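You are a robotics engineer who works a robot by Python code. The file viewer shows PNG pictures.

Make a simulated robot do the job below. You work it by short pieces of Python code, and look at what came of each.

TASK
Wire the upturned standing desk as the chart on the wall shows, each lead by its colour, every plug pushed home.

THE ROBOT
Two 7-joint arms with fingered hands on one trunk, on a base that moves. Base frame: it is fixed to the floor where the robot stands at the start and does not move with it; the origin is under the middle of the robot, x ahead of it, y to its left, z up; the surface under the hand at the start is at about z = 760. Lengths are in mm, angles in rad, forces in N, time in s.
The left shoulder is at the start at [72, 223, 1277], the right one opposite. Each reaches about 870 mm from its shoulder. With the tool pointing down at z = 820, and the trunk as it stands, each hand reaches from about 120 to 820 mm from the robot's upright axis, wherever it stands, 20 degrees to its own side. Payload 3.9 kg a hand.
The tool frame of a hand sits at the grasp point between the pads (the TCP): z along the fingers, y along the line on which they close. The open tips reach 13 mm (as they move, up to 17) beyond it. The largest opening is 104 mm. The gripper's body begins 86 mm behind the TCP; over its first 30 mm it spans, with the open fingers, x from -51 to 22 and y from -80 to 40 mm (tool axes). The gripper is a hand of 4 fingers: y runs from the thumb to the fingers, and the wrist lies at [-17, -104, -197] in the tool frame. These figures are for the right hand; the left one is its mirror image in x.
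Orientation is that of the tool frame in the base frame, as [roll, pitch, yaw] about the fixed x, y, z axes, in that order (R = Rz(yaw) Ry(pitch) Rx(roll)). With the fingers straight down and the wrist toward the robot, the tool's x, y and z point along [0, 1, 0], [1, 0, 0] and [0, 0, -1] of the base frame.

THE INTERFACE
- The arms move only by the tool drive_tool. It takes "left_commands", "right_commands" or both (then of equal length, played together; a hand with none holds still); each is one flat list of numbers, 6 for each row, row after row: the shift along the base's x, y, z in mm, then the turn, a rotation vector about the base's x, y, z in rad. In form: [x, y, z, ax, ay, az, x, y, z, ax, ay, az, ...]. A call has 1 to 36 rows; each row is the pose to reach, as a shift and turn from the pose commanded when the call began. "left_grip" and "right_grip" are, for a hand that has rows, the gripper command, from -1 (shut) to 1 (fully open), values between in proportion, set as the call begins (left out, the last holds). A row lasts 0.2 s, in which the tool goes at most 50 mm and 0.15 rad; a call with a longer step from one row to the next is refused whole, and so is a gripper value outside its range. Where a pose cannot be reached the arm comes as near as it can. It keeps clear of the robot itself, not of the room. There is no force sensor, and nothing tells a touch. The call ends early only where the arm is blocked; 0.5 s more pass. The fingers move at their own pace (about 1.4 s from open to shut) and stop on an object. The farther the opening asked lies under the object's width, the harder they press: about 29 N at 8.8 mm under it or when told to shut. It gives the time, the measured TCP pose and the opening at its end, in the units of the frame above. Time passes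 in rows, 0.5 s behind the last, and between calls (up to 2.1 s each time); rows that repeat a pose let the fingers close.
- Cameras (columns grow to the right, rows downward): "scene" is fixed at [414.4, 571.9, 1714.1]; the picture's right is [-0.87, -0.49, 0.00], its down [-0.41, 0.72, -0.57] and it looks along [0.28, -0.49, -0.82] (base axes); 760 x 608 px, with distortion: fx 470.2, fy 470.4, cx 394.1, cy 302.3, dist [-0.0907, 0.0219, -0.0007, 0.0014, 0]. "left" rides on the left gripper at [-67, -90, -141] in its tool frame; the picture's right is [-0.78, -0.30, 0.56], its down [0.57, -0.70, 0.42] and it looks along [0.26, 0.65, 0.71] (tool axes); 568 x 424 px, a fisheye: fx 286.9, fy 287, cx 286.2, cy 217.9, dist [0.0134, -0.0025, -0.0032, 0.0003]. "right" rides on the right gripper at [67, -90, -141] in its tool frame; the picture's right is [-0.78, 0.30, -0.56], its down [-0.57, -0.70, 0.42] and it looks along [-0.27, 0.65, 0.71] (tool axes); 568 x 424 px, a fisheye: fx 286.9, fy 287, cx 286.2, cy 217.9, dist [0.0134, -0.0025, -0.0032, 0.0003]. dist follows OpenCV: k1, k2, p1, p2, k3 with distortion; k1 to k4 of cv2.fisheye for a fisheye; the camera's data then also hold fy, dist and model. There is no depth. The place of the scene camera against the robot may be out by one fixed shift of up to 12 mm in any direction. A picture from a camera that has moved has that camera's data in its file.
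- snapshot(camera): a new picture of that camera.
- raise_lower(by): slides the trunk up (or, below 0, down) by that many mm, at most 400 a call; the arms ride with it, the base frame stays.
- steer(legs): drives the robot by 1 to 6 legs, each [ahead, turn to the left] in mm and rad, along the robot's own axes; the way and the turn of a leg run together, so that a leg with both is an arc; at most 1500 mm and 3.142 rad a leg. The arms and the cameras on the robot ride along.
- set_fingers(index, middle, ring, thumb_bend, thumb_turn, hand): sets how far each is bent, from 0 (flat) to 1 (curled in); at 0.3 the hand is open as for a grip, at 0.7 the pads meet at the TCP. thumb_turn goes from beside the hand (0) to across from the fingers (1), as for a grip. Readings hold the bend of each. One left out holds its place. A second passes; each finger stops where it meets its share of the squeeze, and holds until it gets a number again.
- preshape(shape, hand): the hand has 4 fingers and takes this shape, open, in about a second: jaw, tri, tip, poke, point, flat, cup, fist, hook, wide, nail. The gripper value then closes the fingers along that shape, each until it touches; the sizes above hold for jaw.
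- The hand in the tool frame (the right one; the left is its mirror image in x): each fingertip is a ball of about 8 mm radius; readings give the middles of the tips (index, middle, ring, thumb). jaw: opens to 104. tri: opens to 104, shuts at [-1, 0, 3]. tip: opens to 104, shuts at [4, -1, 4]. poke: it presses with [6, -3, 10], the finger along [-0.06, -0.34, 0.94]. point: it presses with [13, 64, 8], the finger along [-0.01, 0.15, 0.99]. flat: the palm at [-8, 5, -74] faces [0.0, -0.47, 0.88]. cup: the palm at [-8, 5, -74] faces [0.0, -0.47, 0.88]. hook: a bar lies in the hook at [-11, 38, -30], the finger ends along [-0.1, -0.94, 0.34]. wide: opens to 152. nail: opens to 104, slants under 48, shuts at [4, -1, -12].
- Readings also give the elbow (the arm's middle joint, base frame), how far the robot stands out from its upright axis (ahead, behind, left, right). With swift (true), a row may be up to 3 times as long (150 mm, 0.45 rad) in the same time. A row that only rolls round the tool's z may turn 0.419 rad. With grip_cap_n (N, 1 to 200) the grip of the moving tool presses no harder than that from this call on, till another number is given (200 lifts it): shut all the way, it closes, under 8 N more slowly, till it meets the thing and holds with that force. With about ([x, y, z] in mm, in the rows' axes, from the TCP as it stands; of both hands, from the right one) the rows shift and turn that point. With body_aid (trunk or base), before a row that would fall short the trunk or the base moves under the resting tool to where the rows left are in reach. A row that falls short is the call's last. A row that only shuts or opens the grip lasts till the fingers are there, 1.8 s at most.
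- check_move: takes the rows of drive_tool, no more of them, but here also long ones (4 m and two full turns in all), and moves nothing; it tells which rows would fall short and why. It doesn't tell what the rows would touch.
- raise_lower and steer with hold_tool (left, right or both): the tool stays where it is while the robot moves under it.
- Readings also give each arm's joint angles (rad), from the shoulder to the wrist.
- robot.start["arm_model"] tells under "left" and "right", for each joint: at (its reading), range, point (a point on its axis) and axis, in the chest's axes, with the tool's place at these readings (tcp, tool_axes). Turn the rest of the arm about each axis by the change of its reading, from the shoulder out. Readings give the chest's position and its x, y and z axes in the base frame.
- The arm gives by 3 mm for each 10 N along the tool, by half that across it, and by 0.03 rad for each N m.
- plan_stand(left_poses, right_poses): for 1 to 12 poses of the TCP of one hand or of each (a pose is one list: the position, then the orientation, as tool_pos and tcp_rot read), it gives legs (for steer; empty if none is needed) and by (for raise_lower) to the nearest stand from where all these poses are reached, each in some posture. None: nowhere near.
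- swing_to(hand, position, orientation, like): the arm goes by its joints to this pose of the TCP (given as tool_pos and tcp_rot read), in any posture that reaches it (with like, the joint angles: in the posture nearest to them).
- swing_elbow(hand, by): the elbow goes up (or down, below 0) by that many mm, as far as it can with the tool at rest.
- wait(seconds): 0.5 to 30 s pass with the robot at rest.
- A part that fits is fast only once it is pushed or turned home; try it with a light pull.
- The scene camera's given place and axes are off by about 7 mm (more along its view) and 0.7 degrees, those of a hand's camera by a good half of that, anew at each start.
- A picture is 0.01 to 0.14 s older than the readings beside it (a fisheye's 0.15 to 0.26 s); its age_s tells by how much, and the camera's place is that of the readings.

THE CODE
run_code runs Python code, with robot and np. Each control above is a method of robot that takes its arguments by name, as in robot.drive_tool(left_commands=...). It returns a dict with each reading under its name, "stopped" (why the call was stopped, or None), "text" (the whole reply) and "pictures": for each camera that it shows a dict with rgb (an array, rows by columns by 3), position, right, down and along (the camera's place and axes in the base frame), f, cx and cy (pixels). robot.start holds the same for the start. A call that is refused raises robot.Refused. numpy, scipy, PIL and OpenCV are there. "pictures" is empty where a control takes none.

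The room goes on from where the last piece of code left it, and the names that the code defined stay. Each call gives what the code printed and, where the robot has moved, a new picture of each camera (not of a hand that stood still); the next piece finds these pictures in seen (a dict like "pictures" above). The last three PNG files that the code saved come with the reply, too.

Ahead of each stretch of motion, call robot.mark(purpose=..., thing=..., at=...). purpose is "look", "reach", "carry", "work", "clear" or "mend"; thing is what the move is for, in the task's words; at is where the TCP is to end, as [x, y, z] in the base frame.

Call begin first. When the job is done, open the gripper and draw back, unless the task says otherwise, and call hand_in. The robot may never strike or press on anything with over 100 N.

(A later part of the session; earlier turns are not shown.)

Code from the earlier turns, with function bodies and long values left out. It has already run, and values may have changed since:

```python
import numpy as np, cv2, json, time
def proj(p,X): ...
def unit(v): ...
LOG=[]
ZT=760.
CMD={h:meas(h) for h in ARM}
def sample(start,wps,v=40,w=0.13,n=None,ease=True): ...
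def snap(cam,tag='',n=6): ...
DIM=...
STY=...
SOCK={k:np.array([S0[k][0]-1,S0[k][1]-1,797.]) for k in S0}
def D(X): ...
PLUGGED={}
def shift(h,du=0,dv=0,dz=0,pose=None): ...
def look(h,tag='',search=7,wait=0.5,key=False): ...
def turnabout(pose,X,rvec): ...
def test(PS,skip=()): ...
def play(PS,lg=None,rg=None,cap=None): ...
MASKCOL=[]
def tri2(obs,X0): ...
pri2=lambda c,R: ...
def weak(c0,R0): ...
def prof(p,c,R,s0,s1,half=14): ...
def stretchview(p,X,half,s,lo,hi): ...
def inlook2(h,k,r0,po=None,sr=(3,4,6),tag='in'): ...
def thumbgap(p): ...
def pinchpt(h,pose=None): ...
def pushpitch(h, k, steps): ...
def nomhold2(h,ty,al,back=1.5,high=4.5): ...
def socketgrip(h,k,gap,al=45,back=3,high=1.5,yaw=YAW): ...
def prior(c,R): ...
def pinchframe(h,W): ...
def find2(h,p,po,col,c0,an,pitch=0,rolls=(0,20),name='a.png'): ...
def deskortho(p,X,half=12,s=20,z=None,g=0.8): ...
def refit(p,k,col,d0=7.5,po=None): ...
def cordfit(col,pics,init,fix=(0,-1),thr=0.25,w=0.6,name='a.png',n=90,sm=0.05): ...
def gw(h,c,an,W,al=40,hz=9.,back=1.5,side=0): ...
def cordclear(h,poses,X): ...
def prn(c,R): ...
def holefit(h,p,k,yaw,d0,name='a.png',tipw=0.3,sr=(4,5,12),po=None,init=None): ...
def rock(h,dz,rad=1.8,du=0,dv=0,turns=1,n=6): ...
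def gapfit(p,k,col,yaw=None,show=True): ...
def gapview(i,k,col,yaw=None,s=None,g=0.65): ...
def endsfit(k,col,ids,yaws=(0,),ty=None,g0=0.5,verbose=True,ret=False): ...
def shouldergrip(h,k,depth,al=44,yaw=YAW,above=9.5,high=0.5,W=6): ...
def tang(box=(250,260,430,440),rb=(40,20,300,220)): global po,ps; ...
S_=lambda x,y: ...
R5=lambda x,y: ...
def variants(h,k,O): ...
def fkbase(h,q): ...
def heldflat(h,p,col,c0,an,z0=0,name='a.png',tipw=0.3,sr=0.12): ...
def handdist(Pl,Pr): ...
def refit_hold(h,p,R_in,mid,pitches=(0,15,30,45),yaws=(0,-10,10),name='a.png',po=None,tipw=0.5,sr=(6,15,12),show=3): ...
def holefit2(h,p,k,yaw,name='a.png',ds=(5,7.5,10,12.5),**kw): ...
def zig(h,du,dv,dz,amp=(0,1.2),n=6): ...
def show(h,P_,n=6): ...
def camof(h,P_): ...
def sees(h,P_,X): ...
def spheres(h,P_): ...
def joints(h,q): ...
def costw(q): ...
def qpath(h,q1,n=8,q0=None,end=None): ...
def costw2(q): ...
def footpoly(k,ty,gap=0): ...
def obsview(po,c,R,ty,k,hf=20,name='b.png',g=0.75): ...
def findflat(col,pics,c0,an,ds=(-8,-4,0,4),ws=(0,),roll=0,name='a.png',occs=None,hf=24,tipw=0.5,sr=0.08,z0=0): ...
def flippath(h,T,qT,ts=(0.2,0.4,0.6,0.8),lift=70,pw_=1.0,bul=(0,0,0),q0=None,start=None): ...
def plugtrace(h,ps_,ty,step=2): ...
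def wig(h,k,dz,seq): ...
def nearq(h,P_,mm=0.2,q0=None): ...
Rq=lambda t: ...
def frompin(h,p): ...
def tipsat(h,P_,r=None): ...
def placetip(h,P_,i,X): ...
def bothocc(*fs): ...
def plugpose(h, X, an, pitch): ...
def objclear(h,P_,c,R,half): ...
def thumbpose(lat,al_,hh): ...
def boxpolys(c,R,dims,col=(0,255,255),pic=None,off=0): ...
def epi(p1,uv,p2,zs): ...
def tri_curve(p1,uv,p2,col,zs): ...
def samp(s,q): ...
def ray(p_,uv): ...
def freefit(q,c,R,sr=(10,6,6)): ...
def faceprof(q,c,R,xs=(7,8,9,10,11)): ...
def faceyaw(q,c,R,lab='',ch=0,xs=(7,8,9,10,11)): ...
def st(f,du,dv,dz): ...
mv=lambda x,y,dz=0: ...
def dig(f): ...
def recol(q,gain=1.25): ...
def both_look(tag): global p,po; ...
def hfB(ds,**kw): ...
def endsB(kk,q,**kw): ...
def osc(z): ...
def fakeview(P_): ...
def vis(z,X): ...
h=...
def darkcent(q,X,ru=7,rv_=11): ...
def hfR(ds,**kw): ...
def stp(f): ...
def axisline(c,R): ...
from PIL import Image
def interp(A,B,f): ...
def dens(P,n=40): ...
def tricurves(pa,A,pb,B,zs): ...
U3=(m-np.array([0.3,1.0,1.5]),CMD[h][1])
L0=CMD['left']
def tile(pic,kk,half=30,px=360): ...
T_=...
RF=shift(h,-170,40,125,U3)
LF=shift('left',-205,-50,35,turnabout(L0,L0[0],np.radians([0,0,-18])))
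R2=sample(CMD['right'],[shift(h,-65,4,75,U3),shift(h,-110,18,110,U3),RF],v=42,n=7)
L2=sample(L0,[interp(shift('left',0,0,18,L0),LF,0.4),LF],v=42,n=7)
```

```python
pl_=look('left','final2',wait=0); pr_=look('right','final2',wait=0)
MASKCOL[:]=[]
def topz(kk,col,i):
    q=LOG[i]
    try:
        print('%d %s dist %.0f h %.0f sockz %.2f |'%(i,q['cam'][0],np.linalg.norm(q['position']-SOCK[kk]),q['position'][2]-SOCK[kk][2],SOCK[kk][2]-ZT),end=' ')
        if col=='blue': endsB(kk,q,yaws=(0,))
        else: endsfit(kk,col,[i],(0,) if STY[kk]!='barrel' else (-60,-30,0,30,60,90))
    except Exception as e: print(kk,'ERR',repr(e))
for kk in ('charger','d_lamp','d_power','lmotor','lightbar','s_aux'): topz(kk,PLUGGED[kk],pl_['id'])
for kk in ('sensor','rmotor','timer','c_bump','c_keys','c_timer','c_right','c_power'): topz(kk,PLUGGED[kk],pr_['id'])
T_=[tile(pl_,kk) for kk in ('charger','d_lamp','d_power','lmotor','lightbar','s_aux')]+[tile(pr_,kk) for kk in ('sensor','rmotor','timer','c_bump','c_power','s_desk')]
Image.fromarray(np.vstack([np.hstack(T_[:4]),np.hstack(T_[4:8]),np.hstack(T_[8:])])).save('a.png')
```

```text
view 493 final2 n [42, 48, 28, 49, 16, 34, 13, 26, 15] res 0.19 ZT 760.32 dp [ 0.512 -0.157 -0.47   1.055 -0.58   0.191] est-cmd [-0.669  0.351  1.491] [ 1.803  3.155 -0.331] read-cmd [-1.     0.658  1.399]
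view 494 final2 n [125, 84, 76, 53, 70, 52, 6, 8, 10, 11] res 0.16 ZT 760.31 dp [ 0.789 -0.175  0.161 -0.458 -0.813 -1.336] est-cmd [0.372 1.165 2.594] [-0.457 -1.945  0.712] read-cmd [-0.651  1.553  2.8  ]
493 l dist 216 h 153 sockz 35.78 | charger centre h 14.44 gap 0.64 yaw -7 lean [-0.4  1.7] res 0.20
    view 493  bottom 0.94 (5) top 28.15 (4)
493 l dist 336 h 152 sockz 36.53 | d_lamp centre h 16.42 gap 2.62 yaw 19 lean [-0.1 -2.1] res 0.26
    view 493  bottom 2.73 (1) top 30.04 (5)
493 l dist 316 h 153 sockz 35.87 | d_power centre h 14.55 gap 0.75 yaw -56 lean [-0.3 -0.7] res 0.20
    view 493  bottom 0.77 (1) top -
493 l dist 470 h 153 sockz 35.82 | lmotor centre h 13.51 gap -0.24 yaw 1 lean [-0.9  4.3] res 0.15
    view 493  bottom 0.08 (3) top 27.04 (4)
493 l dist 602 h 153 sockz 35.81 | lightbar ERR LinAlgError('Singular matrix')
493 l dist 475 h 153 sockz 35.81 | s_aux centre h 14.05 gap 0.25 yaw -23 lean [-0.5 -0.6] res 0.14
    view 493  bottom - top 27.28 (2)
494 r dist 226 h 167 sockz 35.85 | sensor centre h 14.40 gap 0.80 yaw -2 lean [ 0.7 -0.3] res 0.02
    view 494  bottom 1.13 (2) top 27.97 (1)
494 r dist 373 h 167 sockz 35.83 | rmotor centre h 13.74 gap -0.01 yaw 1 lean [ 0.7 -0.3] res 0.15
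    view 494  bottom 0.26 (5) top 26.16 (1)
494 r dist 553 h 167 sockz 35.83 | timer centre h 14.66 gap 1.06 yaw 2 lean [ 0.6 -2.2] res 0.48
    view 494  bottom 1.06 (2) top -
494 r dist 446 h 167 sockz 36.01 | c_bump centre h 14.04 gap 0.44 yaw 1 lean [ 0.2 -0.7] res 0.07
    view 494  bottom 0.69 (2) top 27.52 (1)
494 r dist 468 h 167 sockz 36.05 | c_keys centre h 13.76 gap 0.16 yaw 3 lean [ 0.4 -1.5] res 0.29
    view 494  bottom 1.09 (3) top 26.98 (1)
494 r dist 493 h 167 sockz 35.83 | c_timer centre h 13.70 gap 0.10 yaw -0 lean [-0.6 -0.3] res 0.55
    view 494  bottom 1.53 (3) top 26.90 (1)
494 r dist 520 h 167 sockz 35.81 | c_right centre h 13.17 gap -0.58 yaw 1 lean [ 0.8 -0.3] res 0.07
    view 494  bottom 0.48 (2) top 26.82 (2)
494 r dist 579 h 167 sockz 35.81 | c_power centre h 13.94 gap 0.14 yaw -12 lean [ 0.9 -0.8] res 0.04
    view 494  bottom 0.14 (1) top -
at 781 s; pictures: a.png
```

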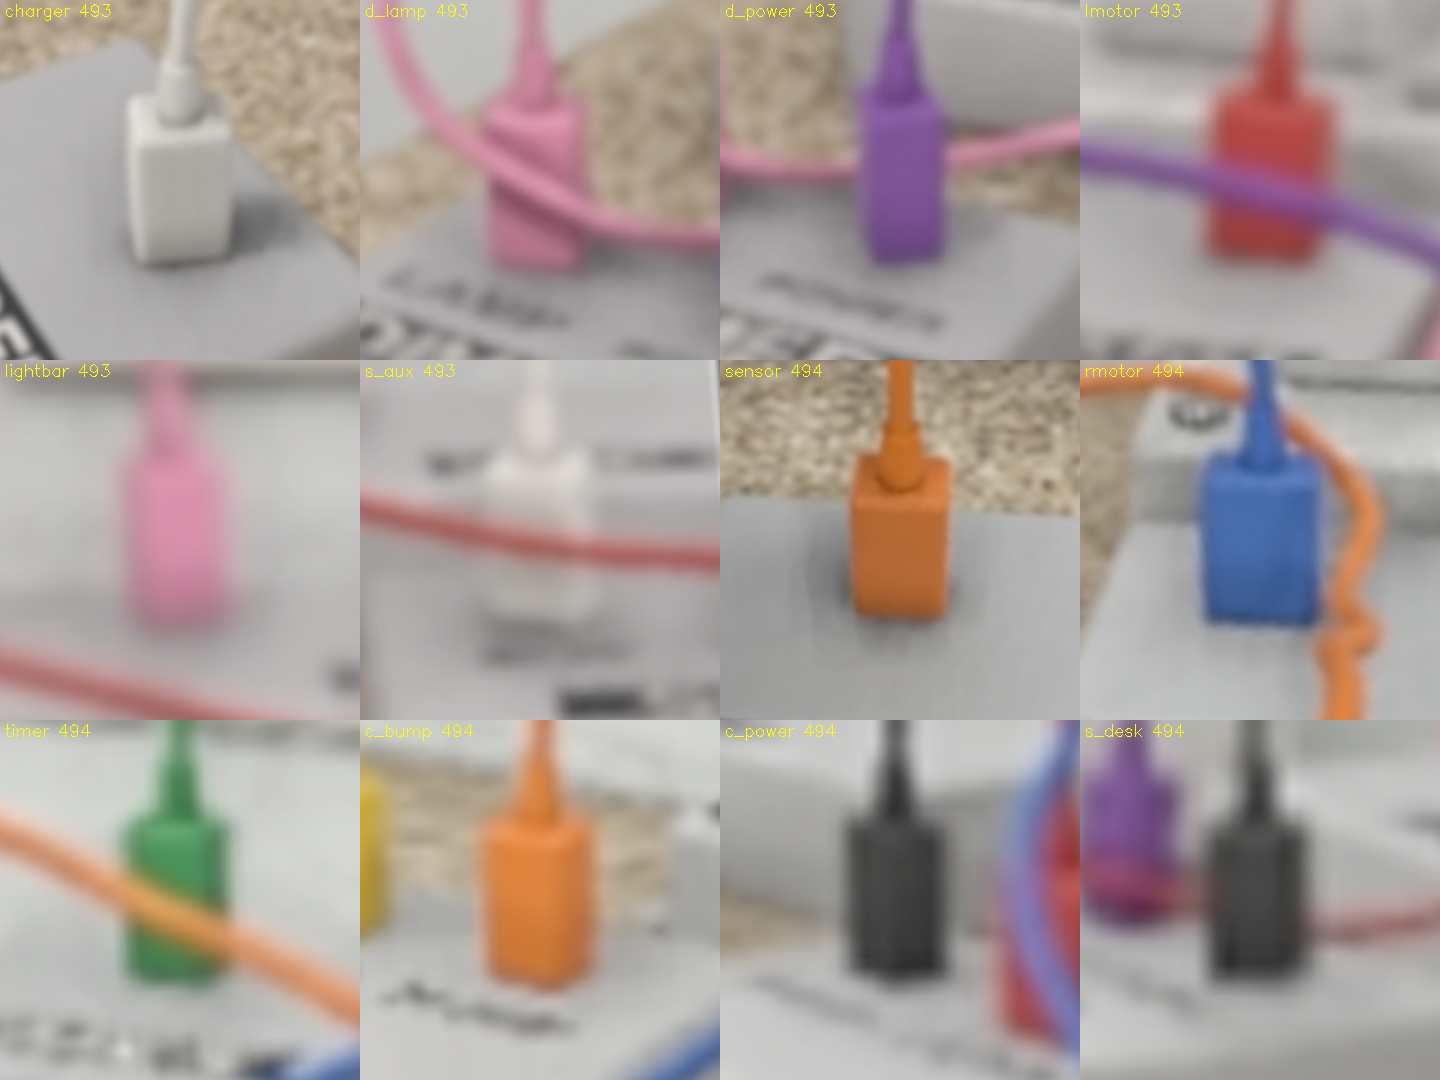

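```python
def viewsof(kk,i0,dmax):
    out=[]
    for q in LOG[i0:]:
        if q['cam']=='scene' or 'dp' not in q: continue
        c0=SOCK[kk]+[0,0,14]; uv=proj(q,c0); d_=np.linalg.norm(c0-q['position'])
        if 25<uv[0]<543 and 20<uv[1]<404 and d_<dmax and np.hypot(uv[0]-286,uv[1]-218)<300: out.append((q['id'],q['cam'][0],int(d_),int(q['position'][2]-SOCK[kk][2]),q['tag']))
    return out
vs=viewsof('d_lamp',0,360)
for v_ in vs: print(v_)
print(D(SOCK['d_lamp']),D(SOCK['d_power']))
```

```text
(12, 'l', 295, 190, 'pre pinkB')
(15, 'l', 294, 189, 'pre pinkB')
(16, 'l', 263, 142, 'at pinkB')
(17, 'l', 263, 143, 'closed pinkB')
(18, 'l', 189, 47, 'over d_lamp')
(21, 'l', 189, 47, 'over d_lamp')
(22, 'l', 189, 38, 'at d_lamp')
(24, 'l', 186, 33, 'in d_lamp')
(27, 'l', 186, 29, 'in d_lamp')
(29, 'l', 187, 14, 'in d_lamp')
(31, 'l', 187, 17, 'pull d_lamp')
(33, 'l', 232, 141, 'at pinkA')
(34, 'l', 234, 143, 'closed pinkA')
(46, 'l', 310, 137, 'at redA')
(48, 'l', 310, 140, 'closed redA')
(49, 'l', 310, 140, 'closed redA')
(115, 'l', 334, 64, 'high charger')
(116, 'l', 329, 16, 'over charger')
(117, 'l', 328, 18, 'at charger')
(119, 'l', 328, 16, 'at charger')
(120, 'l', 328, 9, 'in charger')
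(121, 'l', 330, -3, 'in charger')
(122, 'l', 330, -4, 'in charger')
(123, 'l', 329, 3, 'pull charger')
(127, 'l', 219, 58, 'over d_power')
(129, 'l', 215, 29, 'at d_power')
(132, 'l', 215, 29, 'at d_power')
(134, 'l', 213, 27, 'at d_power')
(136, 'l', 213, 21, 'in d_power')
(138, 'l', 213, 33, 'in d_power')
(140, 'l', 213, 32, 'in d_power')
(141, 'l', 213, 38, 'pull d_power')
(460, 'l', 183, 116, 'obs')
(491, 'l', 329, 152, 'final')
(493, 'l', 329, 152, 'final2')
[675.782 615.644] [675.808 571.706]
at 781 s; pictures: none, as the robot has not moved
```

```python
ids=(31,117,120,123,127,132,141,460,493)
for i in ids: topz('d_lamp','pink',i)
def tile2(pic,kk,half=26,px=360,z0=None):
    im=tile(pic,kk,half,px); c0=SOCK[kk]+[0,0,14]; d_=unit(c0-pic['position']); rt=unit(np.cross(d_,[0,0,1])); dn_=np.cross(d_,rt)
    for zz in (0,27.4):
        X=np.array([SOCK[kk][0],SOCK[kk][1],ZT+35.85+zz]); e=X-pic['position']; X=pic['position']+e*((c0-pic['position'])@d_)/(e@d_)
        y=((X-c0)@dn_+half)/(2*half)*(px-1)
        for x0 in (60,px-100): cv2.line(im,(x0,int(round(y))),(x0+40,int(round(y))),(0,255,0),1)
    return im
T_=[tile2(LOG[i],'d_lamp') for i in ids]+[tile2(LOG[i],'d_power') for i in (141,460,493)]
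Image.fromarray(np.vstack([np.hstack(T_[:4]),np.hstack(T_[4:8]),np.hstack(T_[8:])])).save('a.png')
```

```text
31 l dist 188 h 17 sockz 36.53 | d_lamp centre h 14.46 gap 0.66 yaw 54 lean [ 3.2 -3.5] res 0.10
    view 31  bottom 0.65 (13) top 28.25 (4)
117 l dist 329 h 19 sockz 36.53 | d_lamp centre h 14.30 gap 0.50 yaw 34 lean [ 0.1 -1. ] res 0.10
    view 117  bottom 0.52 (4) top 26.97 (1)
120 l dist 329 h 9 sockz 36.53 | d_lamp centre h 13.38 gap -0.42 yaw 125 lean [ 0.8 -2. ] res 0.14
    view 120  bottom -0.44 (4) top 27.54 (1)
123 l dist 330 h 4 sockz 36.53 | d_lamp centre h 13.73 gap -0.07 yaw 18 lean [-0.4 -2.5] res 0.06
    view 123  bottom -0.02 (6) top 27.48 (2)
127 l dist 223 h 58 sockz 36.53 | d_lamp centre h 14.29 gap 0.49 yaw -12 lean [ 1.1 -2.5] res 0.13
    view 127  bottom 0.10 (2) top 28.08 (8)
132 l dist 217 h 30 sockz 36.53 | d_lamp centre h 13.98 gap 0.18 yaw -13 lean [ 0.4 -2.9] res 0.07
    view 132  bottom 0.17 (10) top -
141 l dist 215 h 38 sockz 36.53 | d_lamp centre h 14.07 gap 0.27 yaw -83 lean [ 1.  -1.3] res 0.05
    view 141  bottom 0.27 (8) top -
460 l dist 192 h 117 sockz 36.53 | d_lamp ERR LinAlgError('Singular matrix')
493 l dist 336 h 152 sockz 36.53 | d_lamp centre h 16.42 gap 2.62 yaw 19 lean [-0.1 -2.1] res 0.26
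    view 493  bottom 2.73 (1) top 30.04 (5)
at 781 s; pictures: a.png
```

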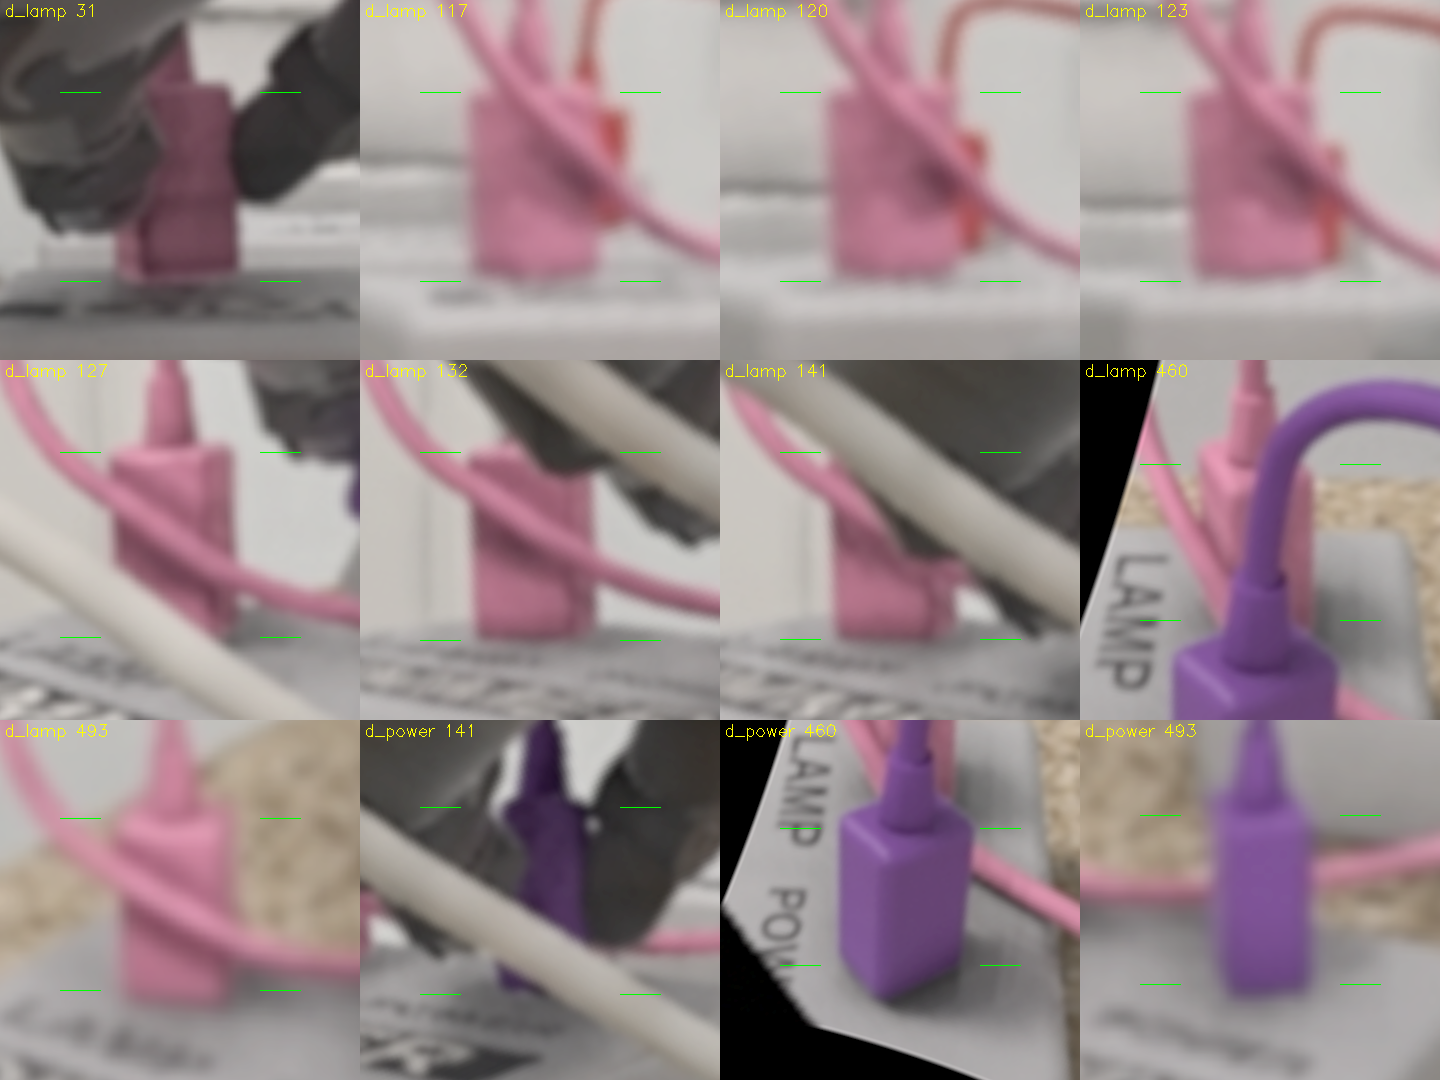

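```python
def absfit(kk,col,i):
    q=LOG[i]; hh=q['cam']; c_=q.get('cmd'); dz=(q['r'][hh+'_tool_pos'][2]-c_[0][2]) if c_ is not None else np.nan
    print('[%s defl %.1f]'%(q['tag'],dz),end=' '); topz(kk,col,i)
for i in (24,27,29,31,129,132,134,136,138,140,141): absfit('d_lamp','pink',i)
print()
for i in (138,140,141,460): absfit('d_power','purple',i)
T_=[tile2(LOG[i],'d_lamp',half=20) for i in (27,29,31,132,134,136,138,140)]+[tile2(LOG[i],kk,half=20) for i,kk in ((140,'d_power'),(122,'charger'),(123,'charger'),(401,'s_desk'))]
Image.fromarray(np.vstack([np.hstack(T_[:4]),np.hstack(T_[4:8]),np.hstack(T_[8:])])).save('a.png')
```

```text
[in d_lamp defl 0.9] 24 l dist 188 h 33 sockz 36.53 | d_lamp ERR LinAlgError('Singular matrix')
[in d_lamp defl 2.6] 27 l dist 188 h 30 sockz 36.53 | d_lamp ERR LinAlgError('Singular matrix')
[in d_lamp defl 4.5] 29 l dist 188 h 14 sockz 36.53 | d_lamp centre h 13.87 gap 0.07 yaw 23 lean [ 3.2 -1.3] res 0.07
    view 29  bottom 0.04 (19) top 28.16 (3)
[pull d_lamp defl -1.0] 31 l dist 188 h 17 sockz 36.53 | d_lamp centre h 14.46 gap 0.66 yaw 54 lean [ 3.2 -3.5] res 0.10
    view 31  bottom 0.65 (13) top 28.25 (4)
[at d_power defl 1.9] 129 l dist 217 h 30 sockz 36.53 | d_lamp centre h 13.96 gap 0.16 yaw -12 lean [ 0.7 -2.6] res 0.08
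    view 129  bottom 0.17 (12) top -
[at d_power defl 1.8] 132 l dist 217 h 30 sockz 36.53 | d_lamp centre h 13.98 gap 0.18 yaw -13 lean [ 0.4 -2.9] res 0.07
    view 132  bottom 0.17 (10) top -
[at d_power defl 2.1] 134 l dist 215 h 27 sockz 36.53 | d_lamp centre h 14.18 gap 0.38 yaw -78 lean [ 0.4 -2. ] res 0.08
    view 134  bottom 0.37 (9) top -
[in d_power defl 4.1] 136 l dist 214 h 21 sockz 36.53 | d_lamp centre h 14.45 gap 0.65 yaw 100 lean [ 1.1 -1.2] res 0.04
    view 136  bottom 0.65 (11) top -
[in d_power defl 7.4] 138 l dist 215 h 33 sockz 36.53 | d_lamp centre h 14.28 gap 0.48 yaw 13 lean [ 2.  -2.7] res 0.07
    view 138  bottom 0.49 (11) top -
[in d_power defl 8.7] 140 l dist 215 h 32 sockz 36.53 | d_lamp centre h 14.16 gap 0.36 yaw 10 lean [ 1.6 -2.5] res 0.05
    view 140  bottom 0.38 (8) top -
[pull d_power defl -2.6] 141 l dist 215 h 38 sockz 36.53 | d_lamp centre h 14.07 gap 0.27 yaw -83 lean [ 1.  -1.3] res 0.05
    view 141  bottom 0.27 (8) top -

[in d_power defl 7.4] 138 l dist 188 h 34 sockz 35.87 | d_power centre h 15.36 gap 1.56 yaw -53 lean [-0.6  0.8] res 0.09
    view 138  bottom 1.40 (3) top -
[in d_power defl 8.7] 140 l dist 188 h 33 sockz 35.87 | d_power centre h 14.96 gap 1.16 yaw 61 lean [-2.5  1.9] res 0.11
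    view 140  bottom 1.13 (7) top 28.73 (3)
[pull d_power defl -2.6] 141 l dist 188 h 39 sockz 35.87 | d_power ERR LinAlgError('Singular matrix')
[obs defl 1.2] 460 l dist 160 h 118 sockz 35.87 | d_power centre h 13.28 gap -0.52 yaw 53 lean [-1.8 -5.7] res 0.10
    view 460  bottom -1.41 (5) top 27.17 (20)
at 781 s; pictures: a.png
```

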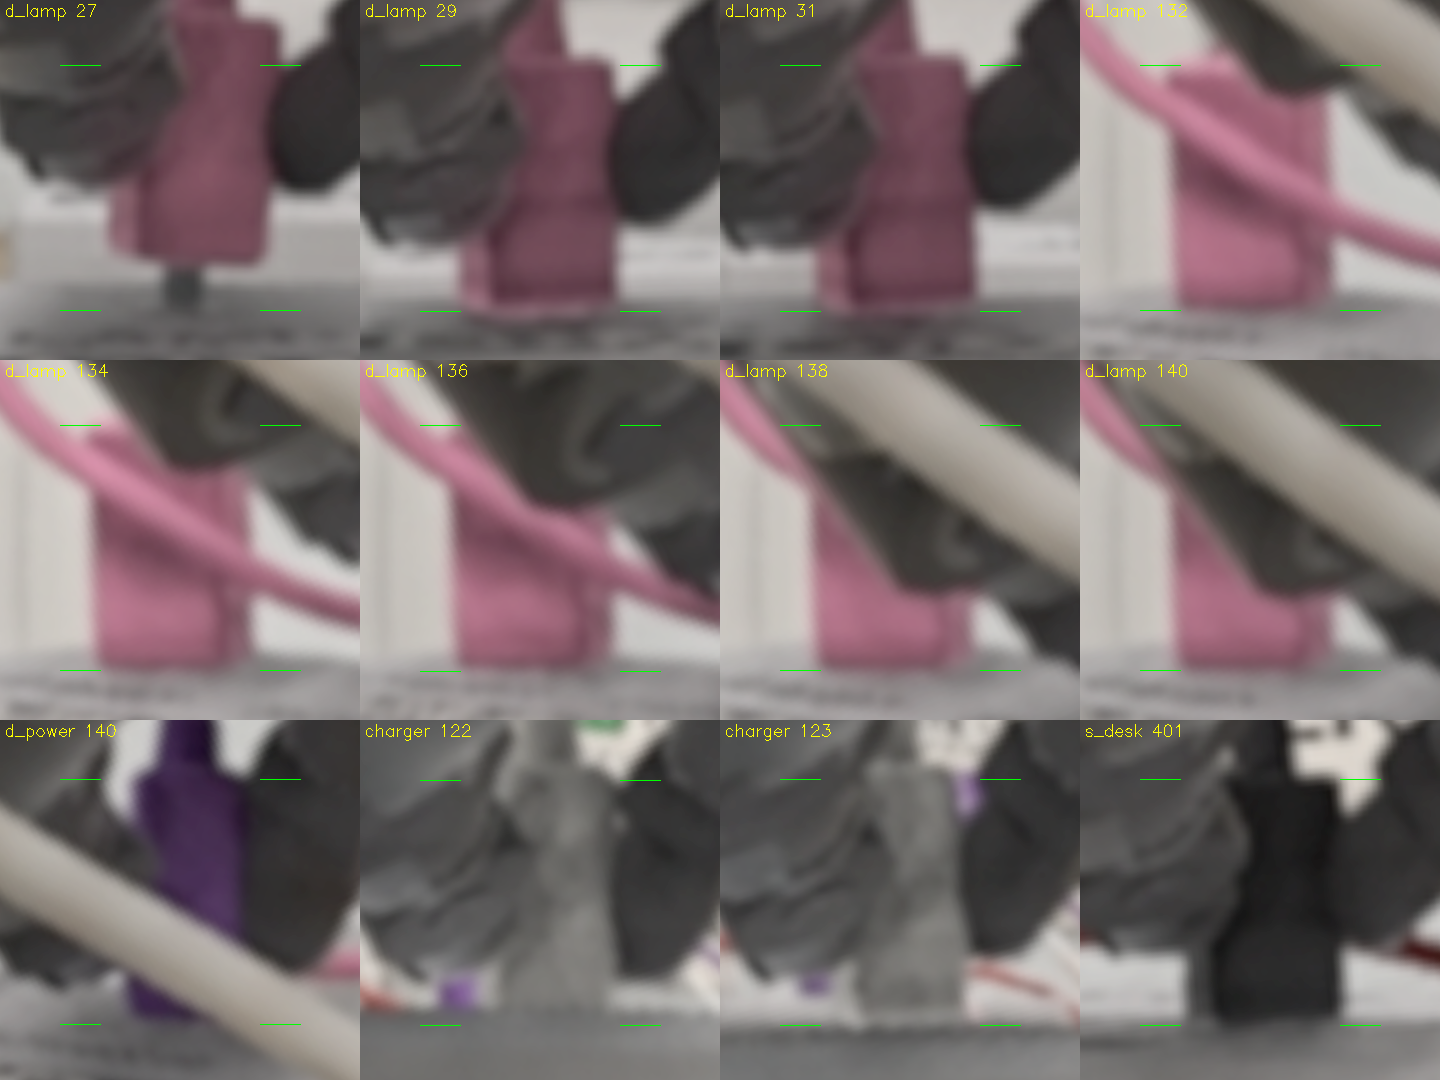

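```python
sel={}
for kk,i0,dm in (('lightbar',330,480),('s_light',380,330),('s_desk',402,330),('s_aux',380,360),('timer',440,440),('keypad',340,400),('c_power',425,300),('charger',123,260)):
    vs=viewsof(kk,i0,dm); print(kk,[(v_[0],v_[1],v_[2],v_[3]) for v_ in vs])
print([(q['id'],q['tag'],q['r']['time']) for q in LOG[325:] if q['cam']=='scene'])
```

```text
lightbar [(387, 'l', 397, 49), (389, 'l', 373, 49), (391, 'l', 363, 45), (393, 'l', 362, 18), (395, 'l', 363, 14), (397, 'l', 362, 11), (399, 'l', 361, 8), (401, 'l', 361, 8), (403, 'l', 419, 62)]
s_light [(387, 'l', 241, 49), (389, 'l', 217, 49), (391, 'l', 208, 45), (393, 'l', 206, 18), (395, 'l', 206, 14), (397, 'l', 206, 11), (399, 'l', 205, 8), (401, 'l', 204, 8), (403, 'l', 267, 62)]
s_desk [(403, 'l', 256, 62)]
s_aux [(387, 'l', 265, 49), (389, 'l', 241, 49), (391, 'l', 233, 45), (393, 'l', 231, 18), (395, 'l', 231, 14), (397, 'l', 231, 11), (399, 'l', 229, 8), (401, 'l', 229, 8), (403, 'l', 283, 62)]
timer [(441, 'l', 375, 38), (444, 'l', 375, 33), (446, 'l', 375, 30), (448, 'l', 374, 26), (450, 'l', 374, 23), (452, 'l', 374, 19), (454, 'l', 375, 19), (457, 'l', 427, 45), (463, 'r', 395, 59), (464, 'r', 398, 42), (465, 'r', 401, 38), (466, 'r', 399, 33), (467, 'r', 399, 25), (468, 'r', 400, 21), (470, 'r', 400, 15), (471, 'r', 397, 40), (473, 'r', 399, 39), (474, 'r', 399, 35), (475, 'r', 401, 29), (476, 'r', 401, 28), (477, 'r', 401, 25), (478, 'r', 402, 24), (479, 'r', 400, 36), (480, 'r', 394, 40), (481, 'r', 397, 43), (482, 'r', 397, 41), (483, 'r', 401, 43), (484, 'r', 402, 40), (485, 'r', 401, 38), (486, 'r', 401, 38), (487, 'r', 400, 37), (489, 'r', 436, 75)]
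keypad [(340, 'r', 181, 50), (341, 'r', 180, 44), (342, 'r', 180, 37), (343, 'r', 179, 32), (344, 'r', 180, 30), (345, 'r', 223, 74)]
c_power [(426, 'l', 175, 22), (428, 'l', 175, 21), (430, 'l', 173, 19), (432, 'l', 173, 18), (435, 'l', 251, 57), (457, 'l', 230, 45)]
charger [(123, 'l', 186, 4), (491, 'l', 206, 152), (493, 'l', 206, 152)]
[(331, 's', 543.0), (334, 'raised', 544.4), (346, 's', 573.3), (354, 's', 587.8), (373, 's', 613.9), (377, 's', 620.9), (378, 'k2', 620.9), (434, 'blue', 683.2), (456, 'B2', 711.8), (469, 'stuck', 736.7), (472, 'lean', 740.8), (488, 'before release', 764.8), (492, 'final', 769.3)]
at 781 s; pictures: none, as the robot has not moved
```

```python
def sceneshift(kk,i,j):
    A_,B_=LOG[i],LOG[j]; c0=proj(B_,SOCK[kk]+[0,0,16]); up=proj(B_,SOCK[kk]+[0,0,17])-c0
    def pa(q,c): return np.stack([cv2.getRectSubPix(q['rgb'][...,ch].astype(np.float32),(11,15),(float(c[0]),float(c[1]))) for ch in range(3)],-1)
    a_=pa(A_,c0); best=[]
    for dz in np.arange(-5,5.01,0.1):
        b_=pa(B_,c0+up*dz); x=(a_-a_.mean((0,1))).ravel(); y=(b_-b_.mean((0,1))).ravel(); best.append((x@y/np.linalg.norm(x)/np.linalg.norm(y),dz))
    s_,dz=max(best); return '%s %d->%d dz %.1f ncc %.3f (%.2f px/mm)'%(kk,i,j,dz,s_,np.linalg.norm(up))
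for kk,i,j in (('keypad',346,492),('keypad',354,492),('sensor',346,492),('timer',346,492),('lightbar',346,492),('lightbar',378,492),('s_aux',346,492),('s_light',346,492),('s_desk',434,492),('s_desk',456,492),('charger',346,488),('d_lamp',346,492),('d_power',346,492),('c_power',456,492),('c_left',456,492),('lmotor',346,492)):
    print(sceneshift(kk,i,j))
for kk,ids in (('timer',(457,463,466,474,478,485)),('lightbar',(391,399,403)),('s_light',(399,403)),('s_aux',(399,403)),('s_desk',(403,)),('keypad',(344,345)),('c_power',(435,457))):
    for i in ids: topz(kk,PLUGGED[kk],i)
T_=[tile2(LOG[i],kk,half=24) for kk,i in (('timer',463),('timer',474),('lightbar',403),('lightbar',493),('s_aux',403),('s_aux',493),('s_light',403),('s_light',487),('s_desk',403),('s_desk',487),('keypad',345),('charger',493))]
Image.fromarray(np.vstack([np.hstack(T_[:4]),np.hstack(T_[4:8]),np.hstack(T_[8:])])).save('a.png')
```

```text
keypad 346->492 dz -0.1 ncc 0.995 (0.28 px/mm)
keypad 354->492 dz 1.3 ncc 0.986 (0.28 px/mm)
sensor 346->492 dz -0.9 ncc 0.957 (0.27 px/mm)
timer 346->492 dz -0.1 ncc 1.000 (0.27 px/mm)
lightbar 346->492 dz -0.2 ncc 0.994 (0.27 px/mm)
lightbar 378->492 dz -0.1 ncc 0.992 (0.27 px/mm)
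s_aux 346->492 dz -2.0 ncc 0.908 (0.25 px/mm)
s_light 346->492 dz 2.3 ncc 0.534 (0.25 px/mm)
s_desk 434->492 dz -0.1 ncc 0.999 (0.25 px/mm)
s_desk 456->492 dz -0.0 ncc 1.000 (0.25 px/mm)
charger 346->488 dz 0.2 ncc 0.990 (0.11 px/mm)
d_lamp 346->492 dz 0.1 ncc 0.997 (0.19 px/mm)
d_power 346->492 dz 0.1 ncc 0.993 (0.19 px/mm)
c_power 456->492 dz 1.3 ncc 0.956 (0.26 px/mm)
c_left 456->492 dz 2.6 ncc 0.658 (0.26 px/mm)
lmotor 346->492 dz 0.3 ncc 0.993 (0.25 px/mm)
457 l dist 429 h 45 sockz 35.83 | timer centre h 14.80 gap 1.20 yaw -1 lean [0.1 1.9] res 0.17
    view 457  bottom 1.68 (3) top 28.15 (1)
463 r dist 398 h 60 sockz 35.83 | timer ERR LinAlgError('Singular matrix')
466 r dist 400 h 34 sockz 35.83 | timer centre h 14.73 gap 1.13 yaw -2 lean [-1.3 -0.3] res 0.21
    view 466  bottom 1.25 (5) top 28.11 (1)
474 r dist 400 h 36 sockz 35.83 | timer centre h 14.82 gap 1.22 yaw 1 lean [-0.6 -0.8] res 0.31
    view 474  bottom 1.30 (4) top 28.36 (1)
478 r dist 403 h 25 sockz 35.83 | timer centre h 15.58 gap 1.98 yaw 1 lean [ 0.3 -0.9] res 0.36
    view 478  bottom 1.51 (4) top 29.63 (1)
485 r dist 403 h 38 sockz 35.83 | timer centre h 14.26 gap 0.66 yaw -1 lean [-0.6 -1.6] res 0.35
    view 485  bottom 1.39 (4) top 27.10 (1)
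391 l dist 365 h 45 sockz 35.81 | lightbar ERR LinAlgError('Singular matrix')
399 l dist 362 h 9 sockz 35.81 | lightbar ERR LinAlgError('Singular matrix')
403 l dist 421 h 62 sockz 35.81 | lightbar ERR LinAlgError('Singular matrix')
399 l dist 205 h 9 sockz 35.84 | s_light centre h 15.16 gap 1.36 yaw -32 lean [-4.7 -2.2] res 0.10
    view 399  bottom 1.37 (14) top 28.98 (5)
403 l dist 270 h 62 sockz 35.84 | s_light centre h 14.41 gap 0.61 yaw 89 lean [-2.3 -0.2] res 0.10
    view 403  bottom 0.55 (11) top 28.39 (5)
399 l dist 230 h 9 sockz 35.81 | s_aux centre h 14.29 gap 0.49 yaw -26 lean [2.  0.8] res 0.16
    view 399  bottom 0.49 (11) top 28.11 (6)
403 l dist 286 h 62 sockz 35.81 | s_aux centre h 14.76 gap 0.96 yaw -60 lean [ 3.5 -6.2] res 0.08
    view 403  bottom 0.99 (2) top -
403 l dist 260 h 62 sockz 35.80 | s_desk centre h 14.21 gap 0.41 yaw 39 lean [ 0.5 -0.7] res 0.10
    view 403  bottom 0.44 (11) top -
344 r dist 182 h 30 sockz 35.84 | keypad centre h 14.95 gap 1.35 yaw 4 lean [4.6 3.3] res 0.17
    view 344  bottom 1.25 (14) top 28.66 (9)
345 r dist 227 h 74 sockz 35.84 | keypad centre h 14.41 gap 0.81 yaw 2 lean [-1.2 -0. ] res 0.12
    view 345  bottom 1.15 (8) top 27.93 (14)
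435 l dist 254 h 58 sockz 35.81 | c_power centre h 14.21 gap 0.41 yaw -2 lean [-0.3 -1. ] res 0.02
    view 435  bottom 0.37 (5) top -
457 l dist 233 h 45 sockz 35.81 | c_power centre h 14.04 gap 0.24 yaw -8 lean [-0.7 -1. ] res 0.03
    view 457  bottom 0.24 (5) top 27.79 (1)
at 781 s; pictures: a.png
```

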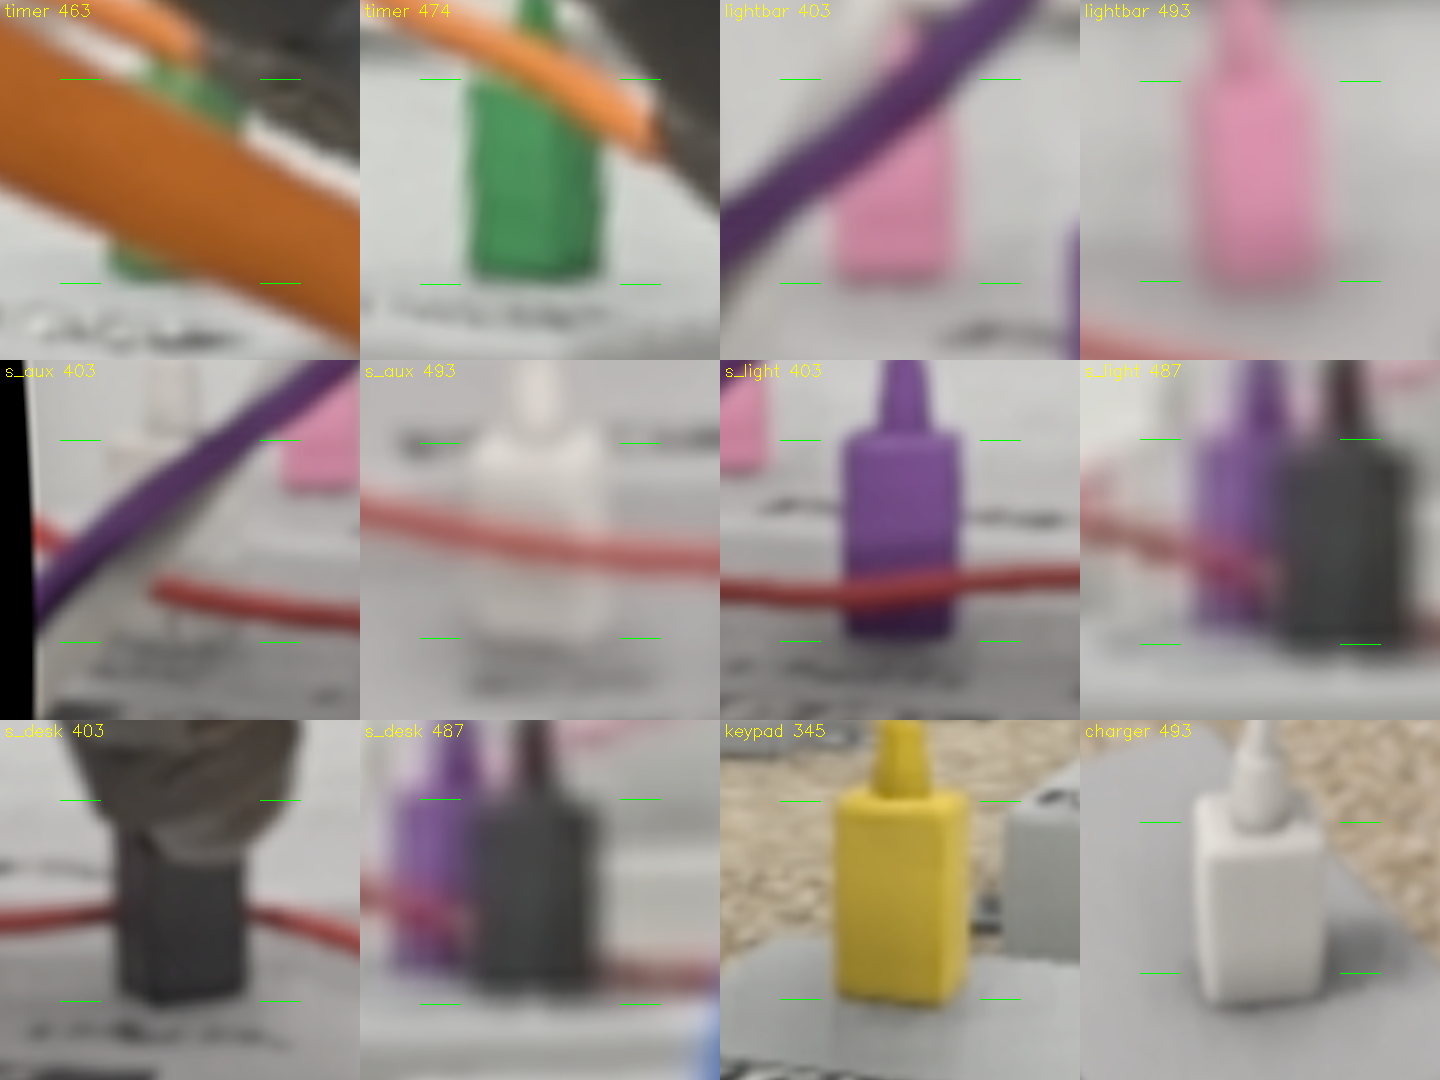

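```python
print([(v_[0],v_[1],v_[2],v_[3],v_[4]) for v_ in viewsof('timer',238,330)])
for v_ in viewsof('timer',240,300): absfit('timer','green',v_[0])
print([(v_[0],v_[1],v_[2],v_[3],v_[4]) for v_ in viewsof('s_light',92,260)])
for v_ in viewsof('s_light',95,250): absfit('s_light','purple',v_[0])
```

```text
[(239, 'r', 178, 57, 'closed timer again'), (241, 'r', 176, 52, 'in timer 2'), (242, 'r', 174, 41, 'in timer 2'), (243, 'r', 174, 38, 'in timer 2'), (244, 'r', 183, 71, 'shoulder timer'), (245, 'r', 178, 61, 'in timer 3'), (246, 'r', 182, 60, 'in timer 3'), (247, 'r', 185, 58, 'in timer 3'), (249, 'r', 268, 63, 'after timer 3'), (291, 'l', 320, 41, 'over bump'), (293, 'l', 319, 34, 'O1 enter'), (295, 'l', 322, 28, 'O1 push'), (297, 'l', 321, 25, 'O1 push2'), (299, 'l', 320, 21, 'O1 push3')]
[in timer 2 defl 9.7] 241 r dist 180 h 52 sockz 35.83 | timer ERR LinAlgError('Singular matrix')
[in timer 2 defl 6.0] 242 r dist 177 h 41 sockz 35.83 | timer ERR LinAlgError('Singular matrix')
[in timer 2 defl 7.6] 243 r dist 177 h 38 sockz 35.83 | timer centre h -7.16 gap -20.76 yaw 0 lean [-0.1  0.2] res 0.04
    view 243  bottom - top 6.43 (1)
[shoulder timer defl 0.7] 244 r dist 189 h 71 sockz 35.83 | timer centre h 26.31 gap 12.71 yaw 2 lean [-2.4 -3.2] res 0.09
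    view 244  bottom 12.71 (1) top -
[in timer 3 defl 7.5] 245 r dist 183 h 62 sockz 35.83 | timer centre h 21.49 gap 7.89 yaw 1 lean [-3.6 -5.4] res 0.15
    view 245  bottom 7.89 (1) top -
[in timer 3 defl 10.3] 246 r dist 187 h 61 sockz 35.83 | timer centre h 23.90 gap 10.30 yaw 0 lean [-1.7 -4.5] res 0.10
    view 246  bottom 10.30 (1) top -
[in timer 3 defl 9.8] 247 r dist 189 h 59 sockz 35.83 | timer centre h 13.98 gap 0.38 yaw -1 lean [-1.7  0.5] res 0.09
    view 247  bottom 0.39 (14) top -
[after timer 3 defl 0.7] 249 r dist 272 h 64 sockz 35.83 | timer ERR LinAlgError('Singular matrix')
[(92, 'r', 181, 28, 'in s_light'), (95, 'r', 182, 25, 'in s_light'), (96, 'r', 182, 16, 'in s_light'), (97, 'r', 182, 13, 'in s_light'), (98, 'r', 181, 24, 'pull s_light'), (101, 'l', 220, 41, 'over s_aux'), (102, 'l', 216, 35, 'at s_aux'), (104, 'l', 218, 36, 'at s_aux'), (106, 'l', 218, 21, 'in s_aux'), (107, 'l', 220, 10, 'in s_aux'), (108, 'l', 219, 8, 'in s_aux'), (110, 'l', 219, 15, 'pull s_aux'), (387, 'l', 241, 49, 'pre desk'), (389, 'l', 217, 49, 'low before cord'), (391, 'l', 208, 45, 'over desk hole'), (393, 'l', 206, 18, 'K2 enter'), (395, 'l', 206, 14, 'K2 push'), (397, 'l', 206, 11, 'K2 push2'), (399, 'l', 205, 8, 'K2 push3'), (401, 'l', 204, 8, 'K2 push4')]
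[in s_light defl 4.3] 95 r dist 184 h 26 sockz 35.84 | s_light ERR LinAlgError('Singular matrix')
[in s_light defl 5.1] 96 r dist 184 h 17 sockz 35.84 | s_light centre h 15.97 gap 2.17 yaw 34 lean [ 1.8 -3.2] res 0.05
    view 96  bottom 2.19 (8) top -
[in s_light defl 7.7] 97 r dist 183 h 14 sockz 35.84 | s_light centre h 14.35 gap 0.55 yaw 8 lean [ 0.9 -3.4] res 0.12
    view 97  bottom 0.56 (7) top 28.13 (3)
[pull s_light defl -1.8] 98 r dist 183 h 25 sockz 35.84 | s_light centre h 14.57 gap 0.77 yaw 43 lean [ 0.6 -2.4] res 0.09
    view 98  bottom 0.71 (11) top 28.40 (6)
[over s_aux defl 0.3] 101 l dist 222 h 42 sockz 35.84 | s_light centre h 14.15 gap 0.35 yaw 16 lean [-0.9 -1.2] res 0.10
    view 101  bottom - top 27.96 (6)
[at s_aux defl 0.2] 102 l dist 218 h 35 sockz 35.84 | s_light centre h 14.05 gap 0.25 yaw -29 lean [-1.3 -1.7] res 0.08
    view 102  bottom - top 27.85 (7)
[at s_aux defl 0.1] 104 l dist 220 h 36 sockz 35.84 | s_light centre h 14.24 gap 0.44 yaw -30 lean [ 0.2 -2.4] res 0.08
    view 104  bottom - top 28.08 (8)
[in s_aux defl 4.5] 106 l dist 220 h 21 sockz 35.84 | s_light ERR LinAlgError('Singular matrix')
[in s_aux defl 5.4] 107 l dist 220 h 10 sockz 35.84 | s_light ERR LinAlgError('Singular matrix')
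[in s_aux defl 8.0] 108 l dist 220 h 9 sockz 35.84 | s_light ERR LinAlgError('Singular matrix')
[pull s_aux defl -0.7] 110 l dist 220 h 16 sockz 35.84 | s_light centre h 13.37 gap -0.43 yaw 70 lean [-1.4 -0.7] res 0.10
    view 110  bottom - top 27.17 (2)
[pre desk defl 1.0] 387 l dist 244 h 49 sockz 35.84 | s_light centre h 14.54 gap 0.74 yaw 86 lean [0.9 0.8] res 0.14
    view 387  bottom 0.87 (10) top 28.23 (6)
[low before cord defl 2.2] 389 l dist 220 h 49 sockz 35.84 | s_light centre h 14.71 gap 0.91 yaw 89 lean [2.2 1.6] res 0.11
    view 389  bottom 1.05 (13) top 28.49 (5)
[over desk hole defl 0.9] 391 l dist 211 h 45 sockz 35.84 | s_light centre h 14.23 gap 0.43 yaw -30 lean [-3.6 -0.9] res 0.09
    view 391  bottom 0.45 (12) top 28.07 (3)
[K2 enter defl 2.2] 393 l dist 207 h 18 sockz 35.84 | s_light centre h 14.71 gap 0.91 yaw 50 lean [-1.9 -0.4] res 0.08
    view 393  bottom 0.88 (15) top 28.50 (7)
[K2 push defl 4.9] 395 l dist 207 h 15 sockz 35.84 | s_light centre h 14.54 gap 0.74 yaw 51 lean [-3.2 -0.8] res 0.09
    view 395  bottom 0.76 (16) top 28.34 (7)
[K2 push2 defl 7.5] 397 l dist 207 h 12 sockz 35.84 | s_light centre h 14.70 gap 0.90 yaw 50 lean [-1.4  0.1] res 0.08
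    view 397  bottom 0.99 (15) top 28.46 (7)
[K2 push3 defl 7.4] 399 l dist 205 h 9 sockz 35.84 | s_light centre h 15.16 gap 1.36 yaw -32 lean [-4.7 -2.2] res 0.10
    view 399  bottom 1.37 (14) top 28.98 (5)
[K2 push4 defl 9.2] 401 l dist 205 h 8 sockz 35.84 | s_light centre h 14.93 gap 1.13 yaw -33 lean [-1.5 -0.3] res 0.12
    view 401  bottom 1.14 (13) top 28.75 (5)
at 781 s; pictures: none, as the robot has not moved
```

```python
def base(pic,kk,half=13,px=480,hh=240):
    c0=np.array([SOCK[kk][0],SOCK[kk][1],ZT+35.85]); d_=unit(c0-pic['position']); rt=unit(np.cross(d_,[0,0,1])); dn_=np.cross(d_,rt)
    g=np.linspace(-half,half,px); g2=np.linspace(-half*hh/px,half*hh/px,hh); X=c0+g[None,:,None]*rt+g2[:,None,None]*dn_; q=proj(pic,X).astype(np.float32)
    im=cv2.remap(pic['rgb'],q[...,0],q[...,1],cv2.INTER_LANCZOS4); im=np.ascontiguousarray((255*(im/255.)**0.7).astype(np.uint8))
    cv2.putText(im,'%s %d el %.1f'%(kk,pic['id'],np.degrees(np.arcsin(-d_[2]))),(4,16),0,0.55,(255,255,0),1)
    for zz in (0,1,2):
        y=int(round(hh/2-zz*px/(2*half)))
        for x0 in (0,px-30): cv2.line(im,(x0,y),(x0+30,y),(0,255,0),1)
    return im
L_=[('s_light',96),('s_light',97),('s_light',98),('s_light',395),('s_light',399),('s_light',401),('s_desk',397),('s_desk',399),('s_desk',401),('s_aux',108),('s_aux',110),('s_aux',401),('timer',299),('timer',454),('timer',470),('c_timer',470),('c_bump',470),('c_keys',470)]
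T_=[base(LOG[i],kk) for kk,i in L_]
Image.fromarray(np.vstack([np.hstack(T_[j:j+3]) for j in range(0,18,3)])).save('a.png')
```

```text
at 781 s; pictures: a.png
```

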